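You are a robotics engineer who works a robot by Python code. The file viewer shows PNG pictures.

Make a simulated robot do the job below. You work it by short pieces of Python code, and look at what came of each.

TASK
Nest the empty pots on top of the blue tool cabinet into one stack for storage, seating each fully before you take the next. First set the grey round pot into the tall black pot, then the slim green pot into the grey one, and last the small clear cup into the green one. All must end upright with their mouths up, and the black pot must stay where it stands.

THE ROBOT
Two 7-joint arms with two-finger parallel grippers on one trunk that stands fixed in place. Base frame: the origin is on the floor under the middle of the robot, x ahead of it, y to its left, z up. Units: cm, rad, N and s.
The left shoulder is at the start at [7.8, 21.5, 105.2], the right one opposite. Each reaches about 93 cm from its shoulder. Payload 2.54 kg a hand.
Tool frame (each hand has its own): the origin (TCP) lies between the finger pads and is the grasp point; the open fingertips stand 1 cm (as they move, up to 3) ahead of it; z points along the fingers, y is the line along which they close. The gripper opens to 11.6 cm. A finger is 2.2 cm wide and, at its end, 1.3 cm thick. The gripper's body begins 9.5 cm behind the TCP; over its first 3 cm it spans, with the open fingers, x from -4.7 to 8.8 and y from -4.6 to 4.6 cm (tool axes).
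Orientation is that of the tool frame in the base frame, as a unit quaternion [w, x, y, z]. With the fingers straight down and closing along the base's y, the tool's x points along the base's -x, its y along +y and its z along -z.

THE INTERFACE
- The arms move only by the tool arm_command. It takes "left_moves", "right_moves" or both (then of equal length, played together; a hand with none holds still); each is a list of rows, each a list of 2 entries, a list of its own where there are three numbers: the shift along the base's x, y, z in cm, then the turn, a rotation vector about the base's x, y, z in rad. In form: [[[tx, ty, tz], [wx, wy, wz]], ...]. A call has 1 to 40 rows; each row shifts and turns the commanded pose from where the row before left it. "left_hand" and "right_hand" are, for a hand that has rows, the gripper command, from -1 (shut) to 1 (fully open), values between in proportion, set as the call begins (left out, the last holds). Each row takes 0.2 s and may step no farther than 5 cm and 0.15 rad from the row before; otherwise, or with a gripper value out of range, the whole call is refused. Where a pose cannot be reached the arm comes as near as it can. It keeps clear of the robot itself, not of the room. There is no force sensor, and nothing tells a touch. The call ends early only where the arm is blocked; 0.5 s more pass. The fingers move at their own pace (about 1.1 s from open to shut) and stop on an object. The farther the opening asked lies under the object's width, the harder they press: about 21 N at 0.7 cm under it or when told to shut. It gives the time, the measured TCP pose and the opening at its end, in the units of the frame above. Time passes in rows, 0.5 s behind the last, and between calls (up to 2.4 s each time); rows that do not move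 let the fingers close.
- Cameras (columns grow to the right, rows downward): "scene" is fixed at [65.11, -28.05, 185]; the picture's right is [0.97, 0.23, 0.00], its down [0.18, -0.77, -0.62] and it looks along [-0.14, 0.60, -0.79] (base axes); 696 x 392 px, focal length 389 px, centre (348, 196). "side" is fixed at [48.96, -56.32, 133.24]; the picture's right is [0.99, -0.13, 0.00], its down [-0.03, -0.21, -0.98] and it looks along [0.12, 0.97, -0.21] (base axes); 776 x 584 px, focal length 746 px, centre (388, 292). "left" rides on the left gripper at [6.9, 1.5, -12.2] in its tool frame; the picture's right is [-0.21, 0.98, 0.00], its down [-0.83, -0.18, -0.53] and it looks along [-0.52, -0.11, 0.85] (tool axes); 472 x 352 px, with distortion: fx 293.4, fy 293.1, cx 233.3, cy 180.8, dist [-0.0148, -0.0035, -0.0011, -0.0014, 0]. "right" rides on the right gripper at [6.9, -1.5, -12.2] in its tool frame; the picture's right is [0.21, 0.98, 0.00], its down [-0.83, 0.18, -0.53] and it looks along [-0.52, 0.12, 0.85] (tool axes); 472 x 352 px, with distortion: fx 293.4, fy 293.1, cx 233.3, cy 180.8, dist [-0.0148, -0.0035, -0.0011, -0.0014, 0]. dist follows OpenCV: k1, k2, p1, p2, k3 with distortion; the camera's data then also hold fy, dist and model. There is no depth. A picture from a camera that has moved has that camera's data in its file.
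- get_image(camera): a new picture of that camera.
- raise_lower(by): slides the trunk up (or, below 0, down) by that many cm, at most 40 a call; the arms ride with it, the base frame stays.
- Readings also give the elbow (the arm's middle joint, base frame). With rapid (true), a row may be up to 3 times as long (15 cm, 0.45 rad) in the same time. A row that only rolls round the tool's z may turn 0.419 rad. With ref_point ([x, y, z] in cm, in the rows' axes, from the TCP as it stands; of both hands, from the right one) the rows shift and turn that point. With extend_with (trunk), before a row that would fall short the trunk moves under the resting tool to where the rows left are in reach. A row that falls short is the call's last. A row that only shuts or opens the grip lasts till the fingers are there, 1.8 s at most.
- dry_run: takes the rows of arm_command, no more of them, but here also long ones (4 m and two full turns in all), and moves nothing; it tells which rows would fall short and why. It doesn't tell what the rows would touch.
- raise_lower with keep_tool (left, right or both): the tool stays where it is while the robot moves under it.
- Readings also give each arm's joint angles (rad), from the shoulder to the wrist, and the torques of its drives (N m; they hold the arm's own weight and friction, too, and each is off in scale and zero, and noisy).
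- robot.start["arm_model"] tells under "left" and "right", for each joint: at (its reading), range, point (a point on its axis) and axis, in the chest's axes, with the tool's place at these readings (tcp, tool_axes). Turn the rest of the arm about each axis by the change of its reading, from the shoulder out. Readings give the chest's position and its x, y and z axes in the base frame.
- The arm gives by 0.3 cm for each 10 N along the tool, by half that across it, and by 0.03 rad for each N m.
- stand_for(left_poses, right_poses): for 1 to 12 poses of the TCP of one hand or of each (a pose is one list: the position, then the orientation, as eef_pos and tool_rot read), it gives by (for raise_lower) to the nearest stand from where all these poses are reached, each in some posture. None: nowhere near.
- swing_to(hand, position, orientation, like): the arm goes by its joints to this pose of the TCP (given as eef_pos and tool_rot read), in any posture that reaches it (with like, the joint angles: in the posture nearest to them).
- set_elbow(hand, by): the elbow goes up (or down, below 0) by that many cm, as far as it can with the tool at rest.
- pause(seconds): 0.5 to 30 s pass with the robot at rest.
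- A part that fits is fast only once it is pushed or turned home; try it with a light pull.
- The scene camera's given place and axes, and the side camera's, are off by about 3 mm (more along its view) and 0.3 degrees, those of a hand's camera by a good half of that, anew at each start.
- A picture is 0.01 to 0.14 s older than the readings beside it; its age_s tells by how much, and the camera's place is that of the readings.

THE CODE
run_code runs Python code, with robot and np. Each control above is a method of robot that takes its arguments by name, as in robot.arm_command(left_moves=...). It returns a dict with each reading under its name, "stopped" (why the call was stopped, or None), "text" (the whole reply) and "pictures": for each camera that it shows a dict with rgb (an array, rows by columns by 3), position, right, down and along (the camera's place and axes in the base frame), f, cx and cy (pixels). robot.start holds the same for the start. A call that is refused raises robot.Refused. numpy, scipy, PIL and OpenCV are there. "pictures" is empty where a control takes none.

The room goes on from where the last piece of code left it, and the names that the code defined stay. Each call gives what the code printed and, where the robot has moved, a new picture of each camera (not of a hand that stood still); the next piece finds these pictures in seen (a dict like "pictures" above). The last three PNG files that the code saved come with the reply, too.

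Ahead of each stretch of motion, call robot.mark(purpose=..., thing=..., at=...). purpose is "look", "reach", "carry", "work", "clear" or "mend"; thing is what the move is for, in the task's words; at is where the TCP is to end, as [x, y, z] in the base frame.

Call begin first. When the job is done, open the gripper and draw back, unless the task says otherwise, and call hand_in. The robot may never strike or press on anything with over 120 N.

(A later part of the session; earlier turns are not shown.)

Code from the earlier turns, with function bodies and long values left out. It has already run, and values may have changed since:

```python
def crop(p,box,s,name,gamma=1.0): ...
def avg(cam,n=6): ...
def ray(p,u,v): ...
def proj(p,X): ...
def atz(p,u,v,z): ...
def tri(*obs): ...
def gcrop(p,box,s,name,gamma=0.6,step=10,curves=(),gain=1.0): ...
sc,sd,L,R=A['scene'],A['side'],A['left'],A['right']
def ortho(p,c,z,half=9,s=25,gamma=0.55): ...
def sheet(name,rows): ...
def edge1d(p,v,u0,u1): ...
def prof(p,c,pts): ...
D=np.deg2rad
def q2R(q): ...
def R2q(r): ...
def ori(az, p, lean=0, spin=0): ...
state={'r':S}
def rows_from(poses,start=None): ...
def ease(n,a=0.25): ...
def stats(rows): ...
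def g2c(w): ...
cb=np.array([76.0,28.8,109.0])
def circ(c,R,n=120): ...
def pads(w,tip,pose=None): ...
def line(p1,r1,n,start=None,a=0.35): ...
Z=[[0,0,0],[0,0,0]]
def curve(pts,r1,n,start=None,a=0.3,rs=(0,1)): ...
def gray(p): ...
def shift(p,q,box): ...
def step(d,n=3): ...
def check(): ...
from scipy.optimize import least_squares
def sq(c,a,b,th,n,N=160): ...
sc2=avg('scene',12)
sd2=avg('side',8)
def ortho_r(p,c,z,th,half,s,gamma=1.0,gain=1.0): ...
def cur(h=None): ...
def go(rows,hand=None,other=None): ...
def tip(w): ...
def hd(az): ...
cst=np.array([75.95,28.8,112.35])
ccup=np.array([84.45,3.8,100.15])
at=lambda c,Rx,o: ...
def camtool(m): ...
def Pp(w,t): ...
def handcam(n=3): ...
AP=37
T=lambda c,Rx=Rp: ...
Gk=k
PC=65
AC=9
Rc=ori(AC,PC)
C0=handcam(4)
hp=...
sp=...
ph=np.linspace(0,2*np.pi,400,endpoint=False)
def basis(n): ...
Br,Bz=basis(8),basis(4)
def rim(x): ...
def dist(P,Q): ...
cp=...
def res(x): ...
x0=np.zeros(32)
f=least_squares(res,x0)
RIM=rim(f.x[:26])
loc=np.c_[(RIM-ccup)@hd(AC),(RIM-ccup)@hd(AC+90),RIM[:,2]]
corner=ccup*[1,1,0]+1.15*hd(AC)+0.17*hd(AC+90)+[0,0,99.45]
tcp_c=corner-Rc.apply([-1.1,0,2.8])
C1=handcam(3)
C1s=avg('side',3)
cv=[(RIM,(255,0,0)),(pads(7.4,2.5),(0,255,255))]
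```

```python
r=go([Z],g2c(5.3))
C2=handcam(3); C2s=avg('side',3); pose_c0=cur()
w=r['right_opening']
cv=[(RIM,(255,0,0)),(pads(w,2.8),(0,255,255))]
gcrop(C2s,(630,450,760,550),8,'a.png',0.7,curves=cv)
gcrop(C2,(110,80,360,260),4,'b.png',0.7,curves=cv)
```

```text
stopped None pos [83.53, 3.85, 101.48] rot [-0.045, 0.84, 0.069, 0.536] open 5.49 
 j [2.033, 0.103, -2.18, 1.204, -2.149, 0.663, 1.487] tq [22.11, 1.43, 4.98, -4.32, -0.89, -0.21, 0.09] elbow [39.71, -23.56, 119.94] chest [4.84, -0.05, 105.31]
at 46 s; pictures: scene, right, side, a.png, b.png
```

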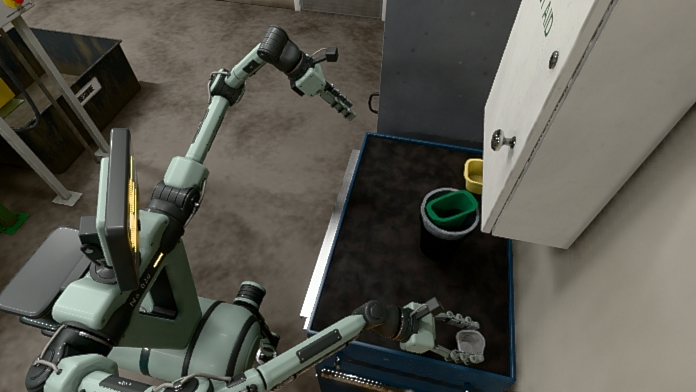

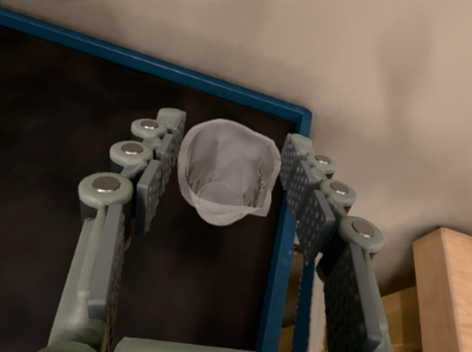

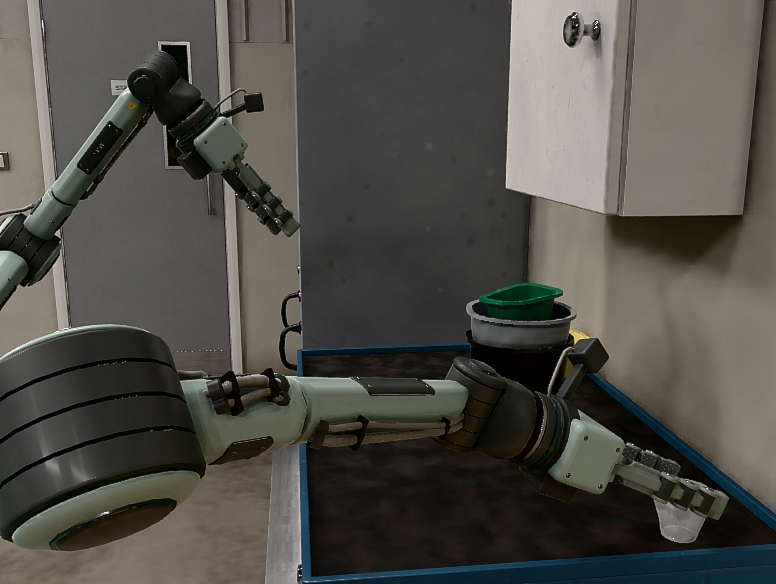

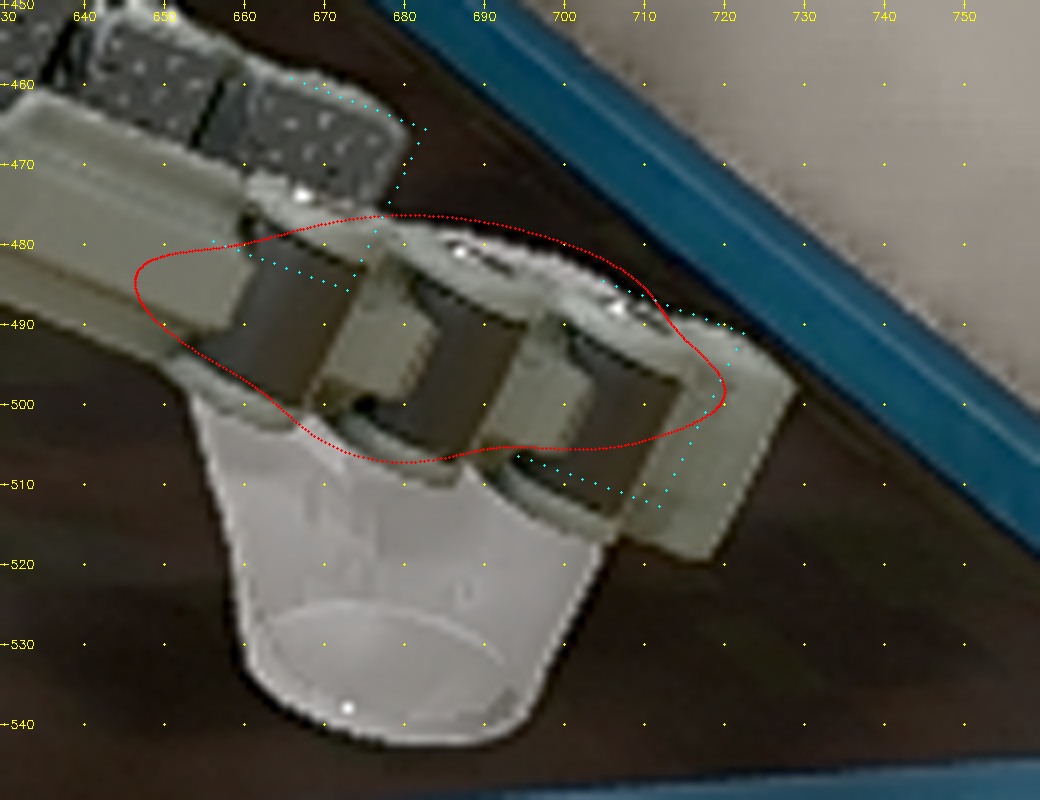

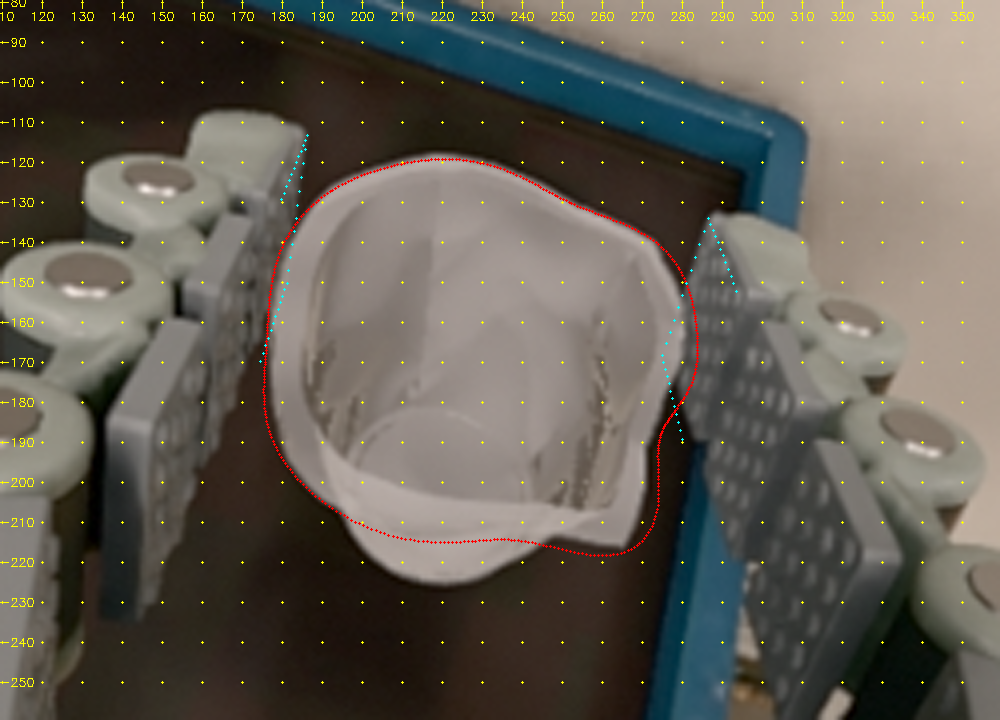

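```python
cc0=ccup*[1,1,0]+0.15*hd(AC+90)+[0,0,100.25]
offc=pose_c0[1].inv().apply(cc0-pose_c0[0]); print(offc)
Rq=ori(AP,PC)
Tc=lambda c,Rx=Rq:np.array(c)-Rx.apply(offc)
cgn=np.array([76.0,28.75,114.3])
robot.mark(purpose='carry',thing='small clear cup into the green pot',at=Tc(cgn+[0,0,1.0]).round(1).tolist())
r=go(rows_from(line(Tc(cc0+[-0.4,0.4,4],Rc),Rc,5)))
k=handcam(2); sl=shift(C2,k,(190,190,262,220)); print('slip',sl)
assert np.abs(sl[0]).max()<2 and sl[1]>0.9
ps=curve([Tc([80,10,113],ori(20,PC)),Tc([75.2,18.5,119.6],ori(32,PC)),Tc(cgn-3.2*hd(60)+[0,0,5.7])],Rq,16,rs=(0.05,0.95))
for p,rr in ps: c=p+rr.apply(offc); print(np.round(c-[0,0,4.35],1), round(np.linalg.norm((c-cst)[:2]),1))
rows=rows_from(ps);print(stats(rows)); t=robot.dry_run(right_moves=rows)['text']; print(t)
assert 'every' in t
r=go(rows)
C3=handcam(3); C3s=avg('side',3); print('slip',shift(C2,C3,(190,190,262,220)))
RIMt=pose_c0[1].inv().apply(RIM-pose_c0[0])
def rimnow(): p,rr=cur(); return p+rr.apply(RIMt)
cv=[(rimnow(),(255,0,0)),(sq(cgn,4.8,2.65,D(AP),4),(0,255,255))]
gcrop(C3s,(440,210,600,340),7,'a.png',0.7,curves=cv)
gcrop(C3,(110,70,360,290),4,'b.png',0.7,curves=cv)
```

```text
[-0.73624863  0.05240928  1.33472843]
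stopped None pos [83.03, 4.24, 105.55] rot [-0.042, 0.841, 0.064, 0.536] open 5.49 
 j [2.091, 0.094, -2.155, 1.183, -2.032, 0.688, 1.391] tq [22.14, 2.06, 4.71, -3.99, -1.0, -0.4, 0.08] elbow [38.83, -22.89, 121.62] chest [4.74, -0.11, 105.35]
slip (array([-0.06, -0.1 ], dtype=float32), 0.995)
[ 83.7   4.5 100.5] 25.5
[ 83.4   5.  101.4] 24.9
[ 82.9   5.7 102.7] 24.1
[ 82.1   6.8 104.4] 22.9
[ 81.2   8.1 106.3] 21.4
[ 80.3   9.5 108.1] 19.8
[ 79.3  11.  109.8] 18.1
[ 78.2  12.6 111.5] 16.3
[ 77.   14.4 113.2] 14.5
[ 75.9  16.3 114.5] 12.5
[ 75.3  18.3 115.2] 10.5
[ 74.9  20.5 115.4] 8.4
[ 74.6  22.6 115.6] 6.4
[ 74.4  24.2 115.6] 4.8
[ 74.4  25.4 115.6] 3.8
[ 74.4  26.  115.6] 3.2
(16, np.float64(2.67), np.float64(0.045))
every row is in reach
stopped None pos [73.74, 25.46, 121.18] rot [-0.17, 0.801, 0.265, 0.509] open 5.49 
 j [2.142, -0.164, -1.749, 0.805, -1.447, 0.717, 0.515] tq [20.15, 4.56, 3.96, -3.14, -0.45, -1.76, 0.05] elbow [36.82, -13.75, 123.25] chest [4.85, -0.02, 105.15]
slip (array([-0.14, -0.25], dtype=float32), 0.979)
at 51 s; pictures: scene, right, side, a.png, b.png
```

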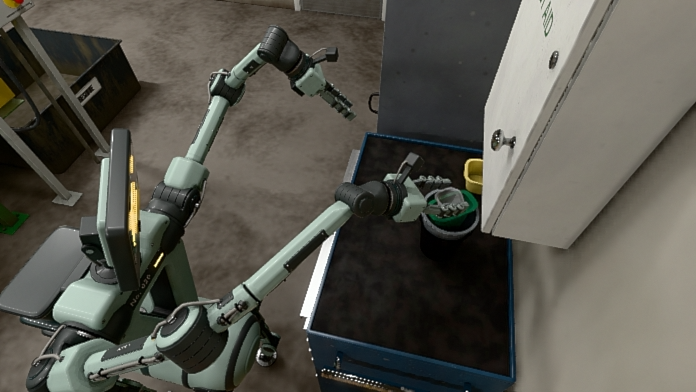

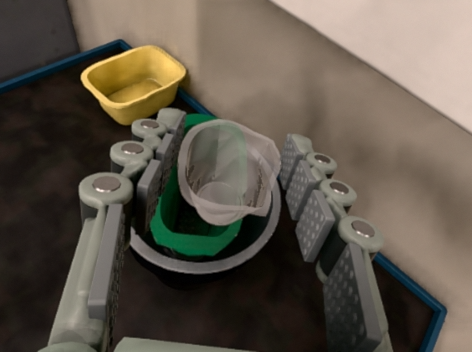

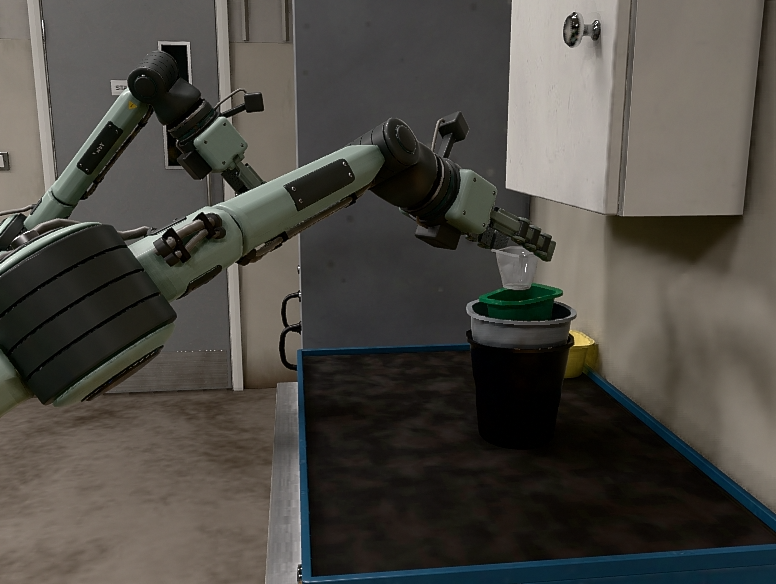

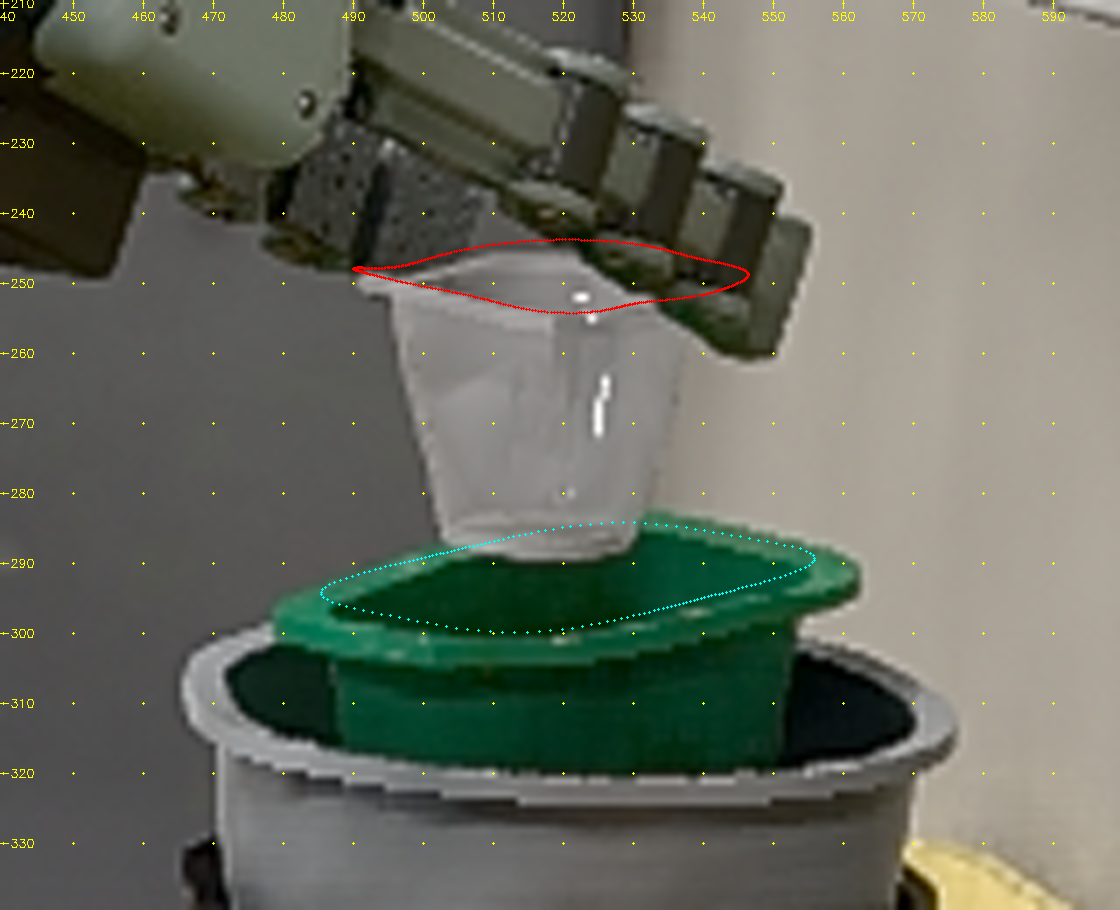

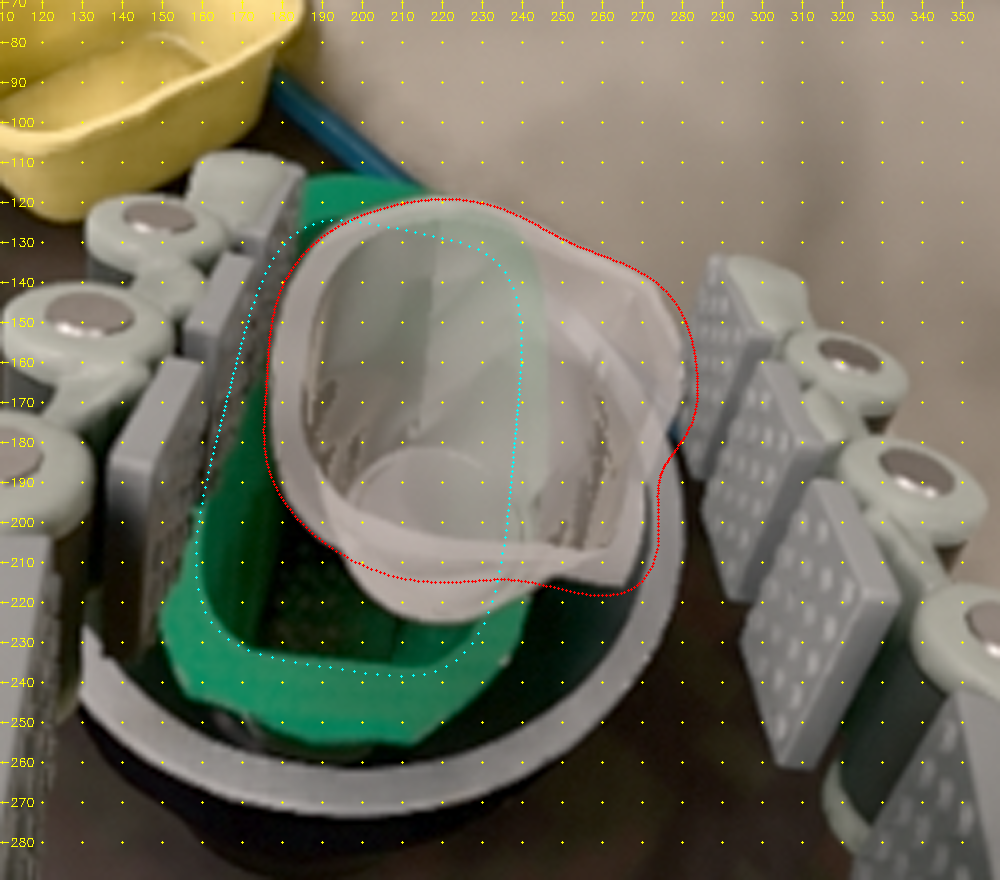

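```python
tg=cgn-0.2*hd(AP)
ps=curve([Tc(tg-0.8*hd(60)+[0,0,5.0]),Tc(tg+[0,0,3.6]),Tc(tg+[0,0,1.6])],Rq,10)
r=go(rows_from(ps))
C4=handcam(3); C4s=avg('side',3); print('slip',shift(C2,C4,(190,190,262,220)))
p,rr=cur(); print('cup',p+rr.apply(offc))
cv=[(rimnow(),(255,0,0)),(sq(cgn,4.8,2.65,D(AP),4),(0,255,255))]
gcrop(C4s,(450,230,590,340),8,'a.png',0.7,curves=cv)
gcrop(C4,(110,70,360,290),4,'b.png',0.7,curves=cv)
sheet('c.png',[[ortho_r(C4,cgn,114.3,D(AP),7,60,gain=1.5)]])
```

```text
stopped None pos [75.05, 28.02, 117.21] rot [-0.173, 0.798, 0.27, 0.511] open 5.49 
 j [2.066, -0.243, -1.777, 0.723, -1.478, 0.656, 0.511] tq [20.16, 4.46, 4.03, -3.4, -0.36, -1.73, 0.09] elbow [37.3, -11.42, 120.82] chest [4.86, -0.02, 105.14]
slip (array([-0.17, -0.22], dtype=float32), 0.983)
cup [ 75.80018154  28.52768987 115.9828947 ]
at 53 s; pictures: scene, right, side, a.png, b.png, c.png
```

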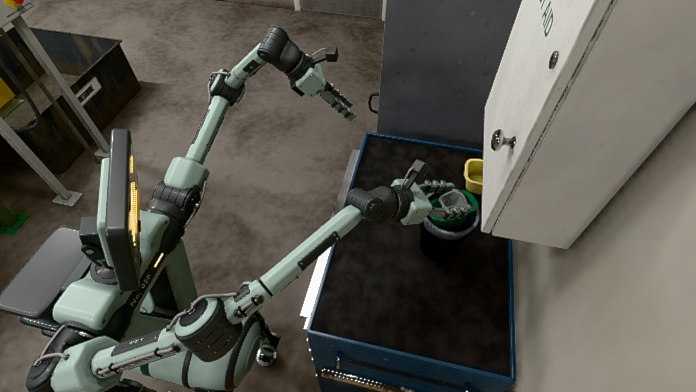

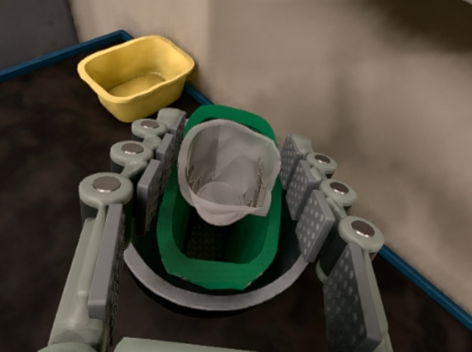

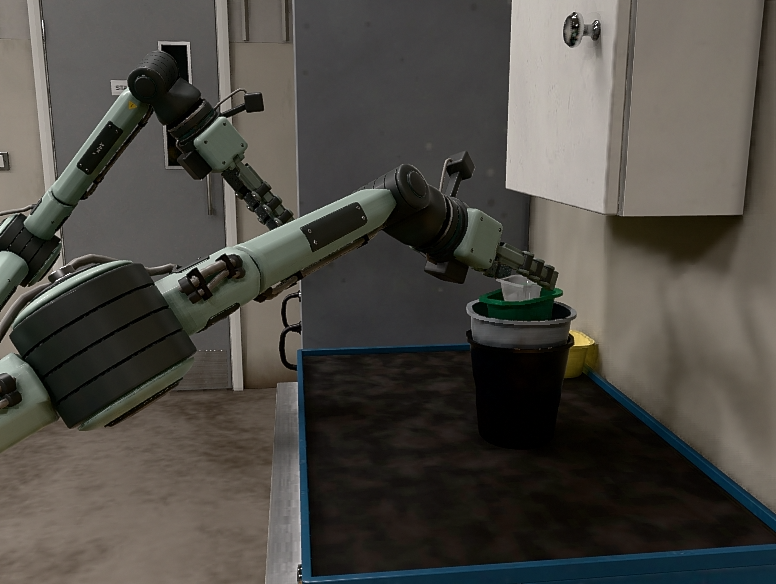

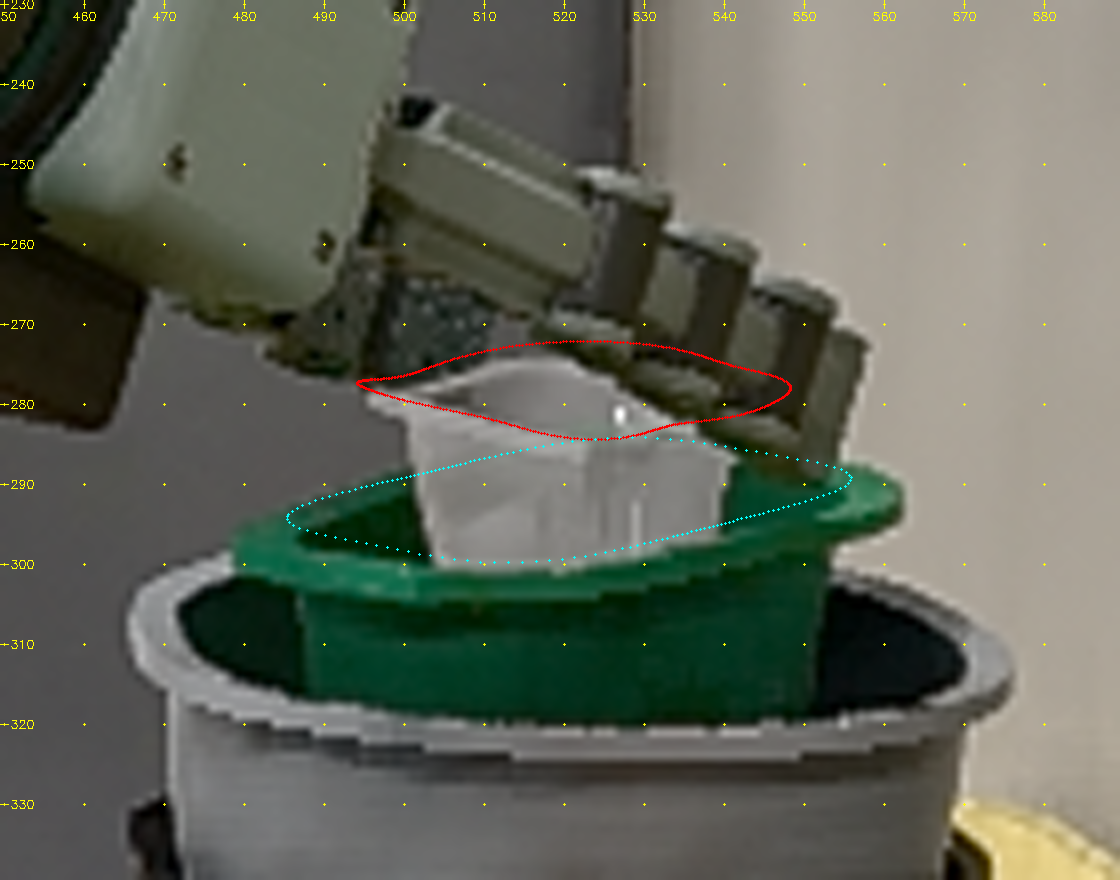

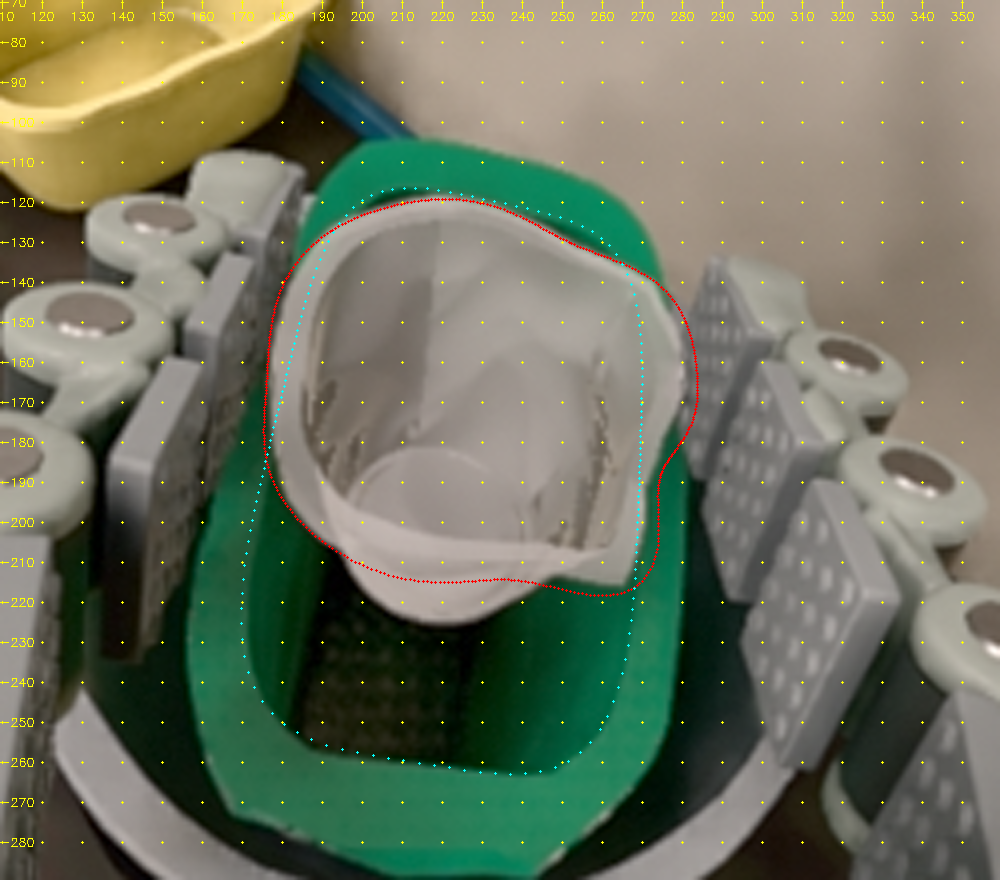

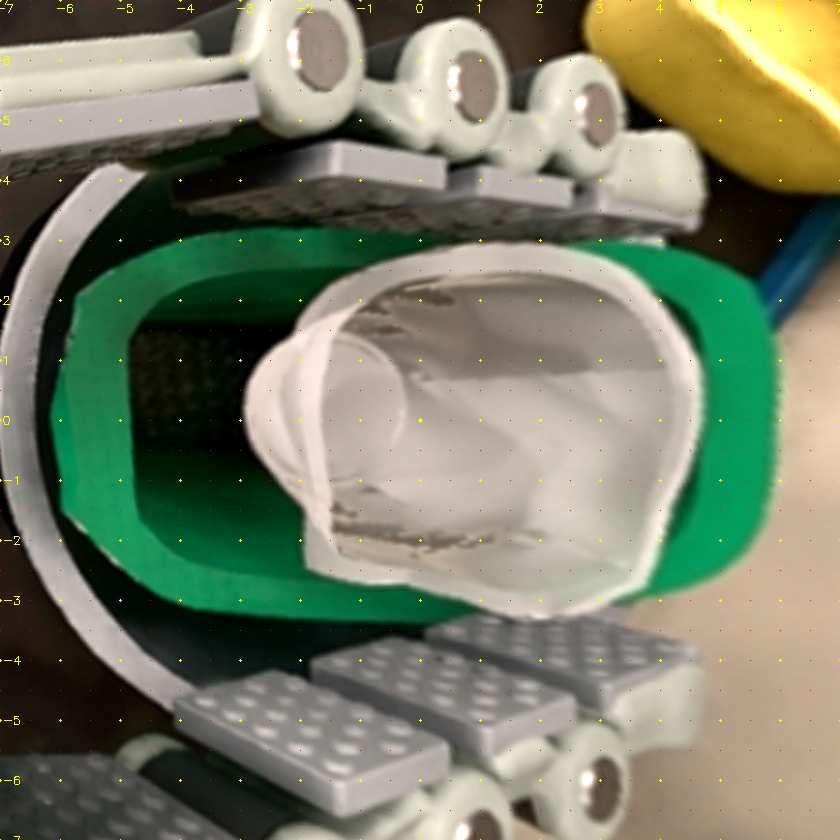

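```python
tq0=np.array(state['r']['right_joint torques']); z0=cur()[0][2]; dz=0
for i,d in enumerate([(-0.06*hd(AP+90)+[0,0,-0.7]).tolist(),[0,0,-0.2],[0,0,-0.2]]):
    r=step(d,2); dz+=d[2]
    tq=np.array(r['right_joint torques']); k=handcam(2); s=avg('side',2)
    sl=shift(C4,k,(190,190,262,220))
    print('  cmd',round(dz,2),'got',round(cur()[0][2]-z0,2),'dtq',(tq-tq0).round(2),'slip',sl,'green',shift(C4s,s,(478,294,500,310)))
    if (tq-tq0)[5]>0.3 or np.abs(sl[0]).max()>1.0: break
C5=k;C5s=avg('side',3)
cv=[(rimnow(),(255,0,0)),(sq(cgn,4.8,2.65,D(AP),4),(0,255,255))]
gcrop(C5s,(450,230,590,340),8,'a.png',0.7)
gcrop(C5,(110,70,360,290),4,'b.png',0.7,curves=cv)
```

```text
stopped None pos [74.94, 28.05, 116.55] rot [-0.173, 0.798, 0.269, 0.511] open 5.49 
 j [2.065, -0.234, -1.789, 0.747, -1.492, 0.644, 0.538] tq [18.51, 4.23, 3.18, -2.91, -0.22, -1.12, 0.12] elbow [37.4, -11.6, 120.54] chest [4.82, -0.02, 105.15]
  cmd -0.7 got -0.66 dtq [-1.65 -0.23 -0.85  0.49  0.14  0.61  0.03] slip (array([ 0.  , -0.03], dtype=float32), 1.0) green (array([-0.67,  0.11], dtype=float32), 0.987)
at 54 s; pictures: scene, right, side, a.png, b.png
```

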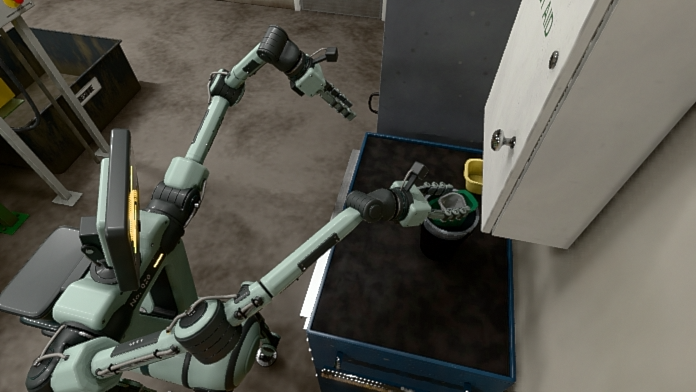

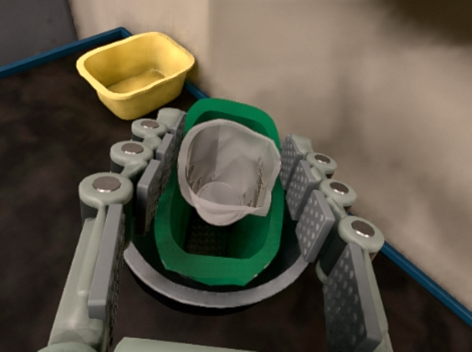

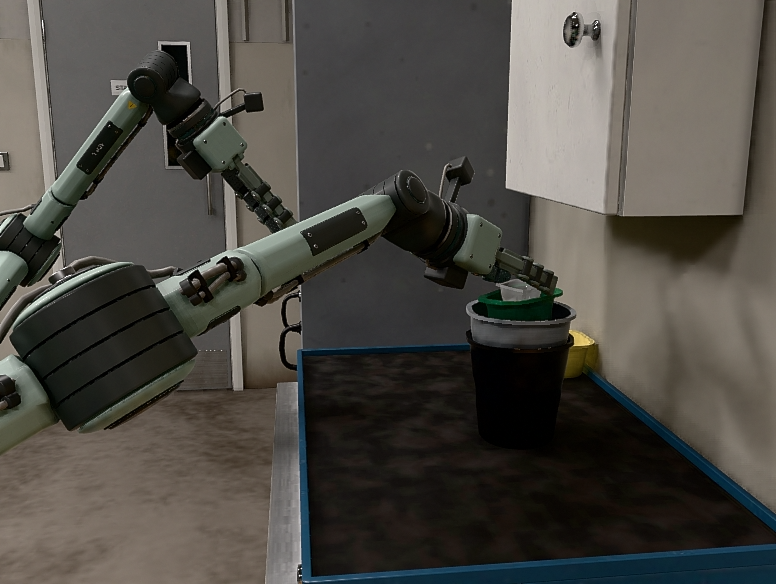

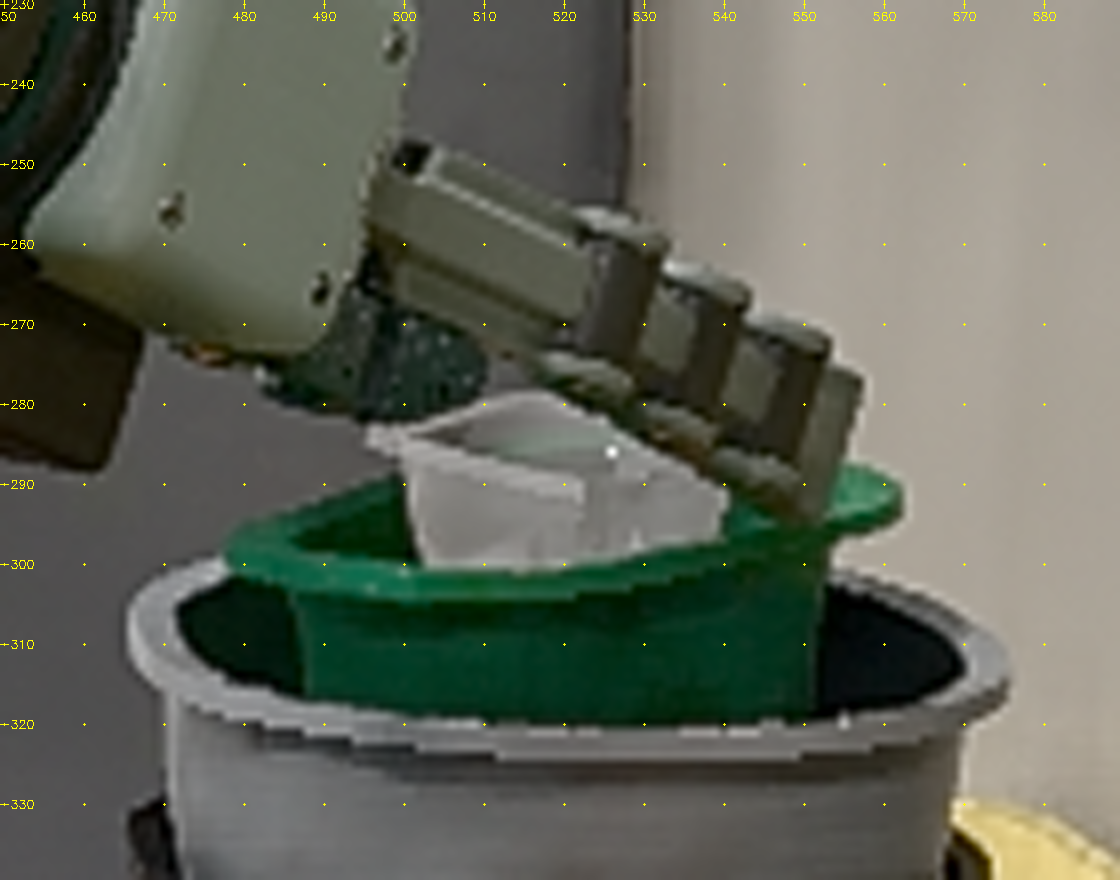

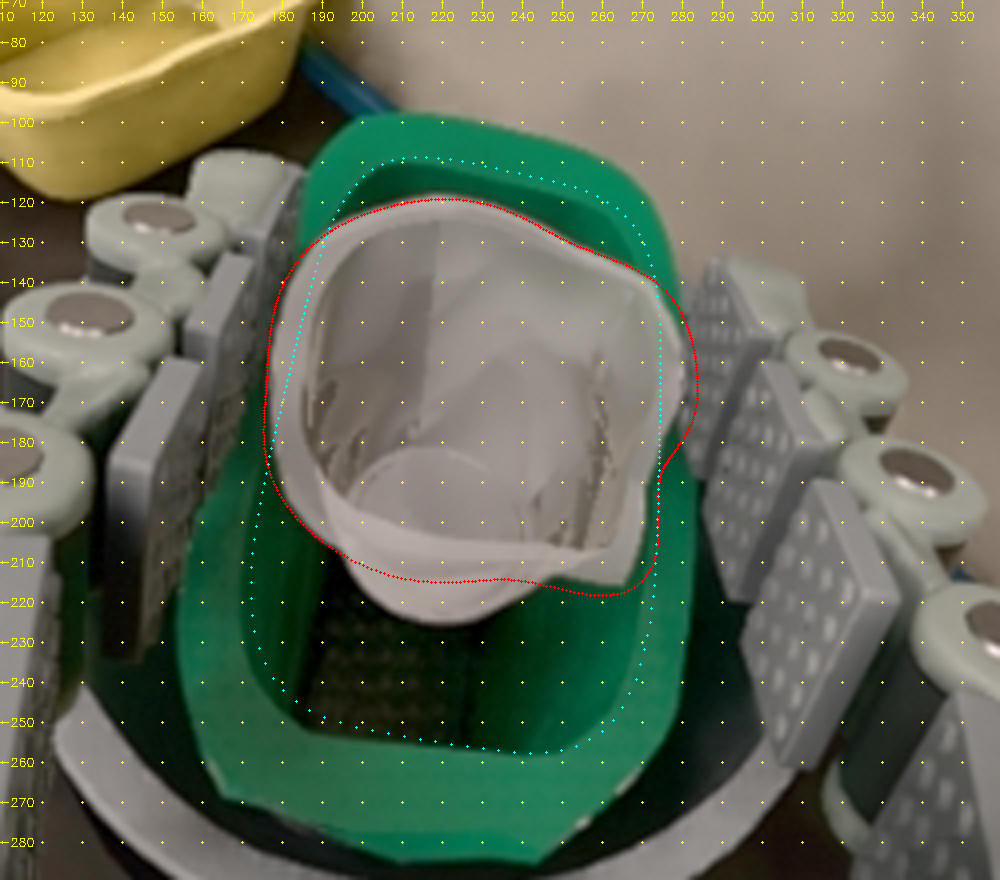

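```python
robot.mark(purpose='clear',thing='small clear cup',at=[66,21.5,122])
r=go([[[0,0,0.12],[0,0,0]],Z,Z],g2c(7.2))
C6=handcam(3);C6s=avg('side',3)
gcrop(C6s,(450,230,590,340),8,'a.png',0.7)
gcrop(C6,(110,70,360,290),4,'b.png',0.7)
gcrop(avg('scene',4),(400,160,510,265),8,'c.png',0.6)
```

```text
stopped None pos [75.08, 28.16, 116.6] rot [-0.169, 0.798, 0.271, 0.511] open 7.24 
 j [2.063, -0.237, -1.789, 0.742, -1.491, 0.648, 0.529] tq [20.4, 4.59, 4.25, -3.5, -0.39, -1.49, -0.02] elbow [37.56, -11.31, 120.87] chest [4.84, -0.01, 105.14]
at 54 s; pictures: scene, right, side, a.png, b.png, c.png
```

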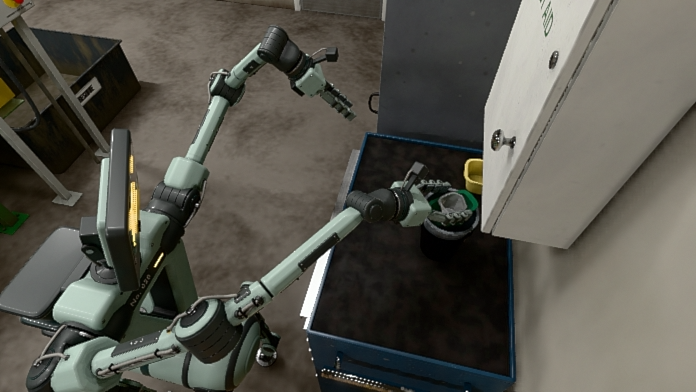

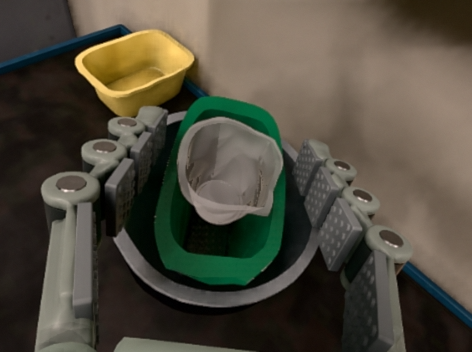

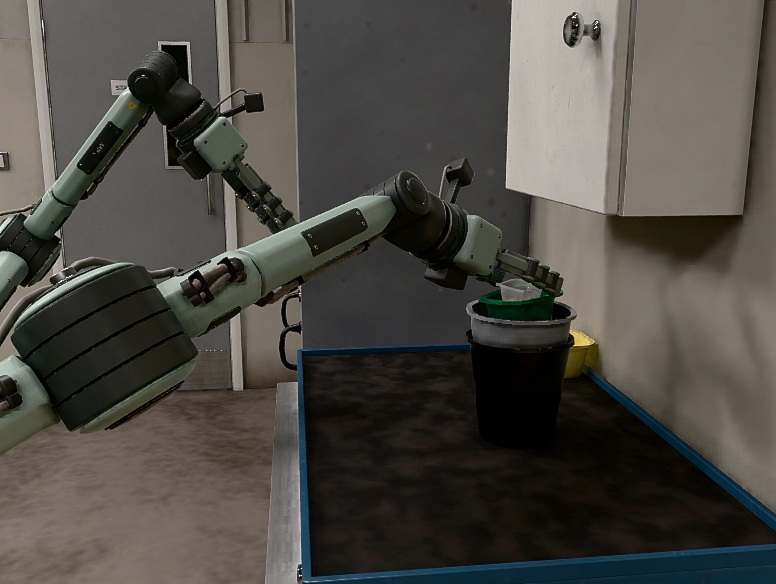

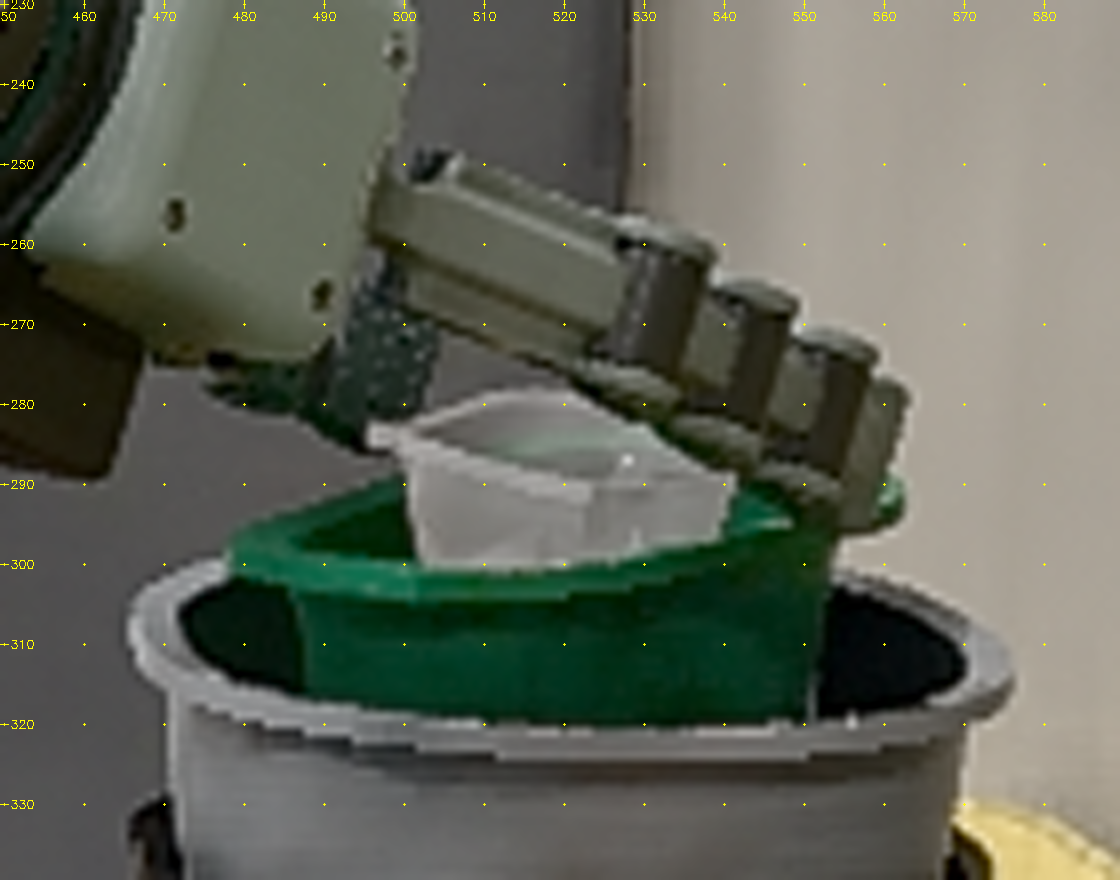

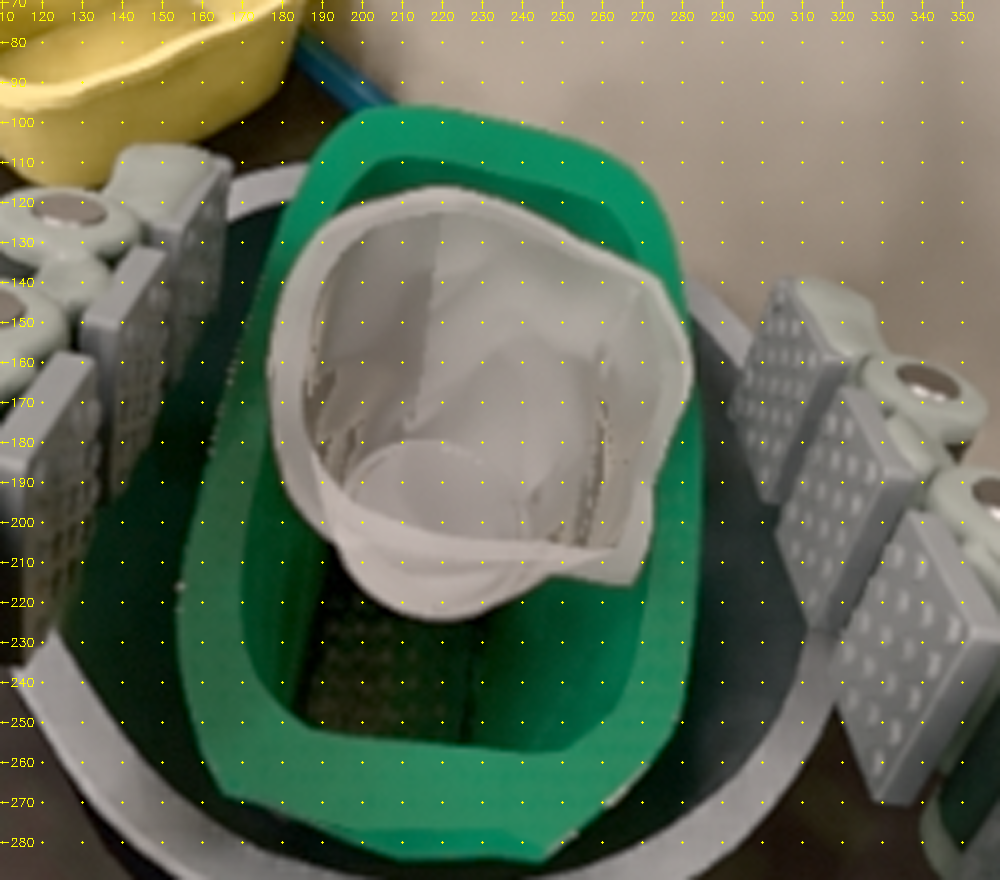

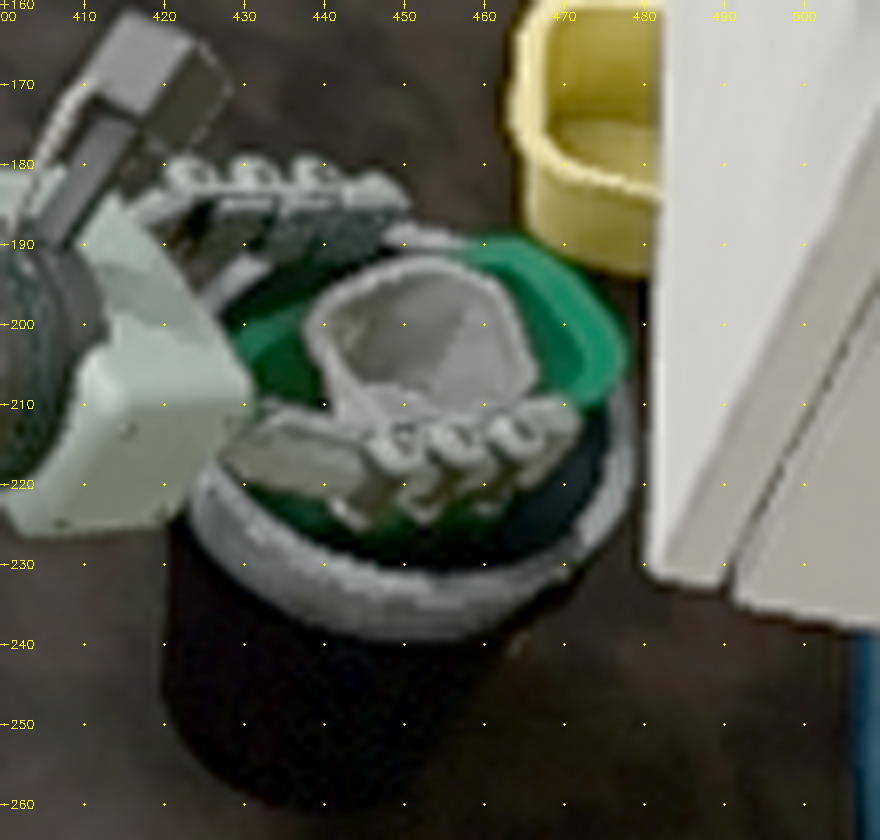

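```python
p0,_=cur()
end=np.array([57,12,123.])
robot.mark(purpose='clear',thing='small clear cup',at=end.tolist())
ps=curve([p0+[0,0,2.3]-1.5*hd(AP),p0+[0,0,4.8]-8*hd(AP),end],Rq,14)
rows=rows_from(ps); print(stats(rows))
t=robot.dry_run(right_moves=rows)['text']; print(t); assert 'every' in t
r=robot.arm_command(right_moves=rows,left_moves=[Z]*len(rows),right_hand=1,left_hand=1); state['r']=r; print(r['text'])
Fs=avg('side',5);Fc=avg('scene',5)
gcrop(Fs,(440,255,610,460),5,'a.png',0.6,curves=[(circ(cb,6.45),(0,255,255))])
gcrop(Fc,(400,150,510,270),8,'b.png',0.6)
print('black shift side',shift(sd2,Fs,(520,400,570,455)),shift(sd,Fs,(545,365,575,400)),'scene',shift(sc,Fc,(412,235,465,266)),'yellow',shift(sc,Fc,(460,152,480,175)))
```

```text
(14, np.float64(2.57), np.float64(0.001))
every row is in reach
clock: 57.5
left_eef_pos: [46.24, 48.01, 121.94]
left_tool_rot: [-0.048, 0.915, 0.215, 0.338]
left_opening: 11.61
left_joint angles: [-0.12, 1.864, 0.979, 1.749, -1.555, 1.794, 0.763]
left_joint torques: [5.77, 12.88, 9.84, -2.25, -0.65, -1.21, 0.04]
left_elbow: [10.08, 54.38, 116.82]
right_eef_pos: [56.96, 11.94, 122.97]
right_tool_rot: [-0.171, 0.8, 0.268, 0.509]
right_opening: 11.59
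right_joint angles: [2.496, 0.384, -1.827, 1.756, -1.606, 0.73, 1.026]
right_joint torques: [13.81, 1.54, 5.46, -5.19, -0.73, -0.86, 0.0]
right_elbow: [28.51, -32.85, 131.53]
left joints allow a turn about the tool's z of: [3.665, -2.094]
right joints allow a turn about the tool's z of: [1.92, -4.014]
trunk travel left (down, up): [-28.9, 0.0]
chest position: [4.74, -0.06, 105.28]
chest axes: [[1.0, 0.0, 0.0001], [0.0, 1.0, 0.0003], [-0.0001, -0.0003, 1.0]]
black shift side (array([ 0.32, -0.83], dtype=float32), 0.977) (array([ 0.58, -0.21], dtype=float32), 0.993) scene (array([-0.  ,  4.32], dtype=float32), 0.9) yellow (array([-0.04,  0.03], dtype=float32), 0.999)
at 58 s; pictures: scene, right, left, side, a.png, b.png
```

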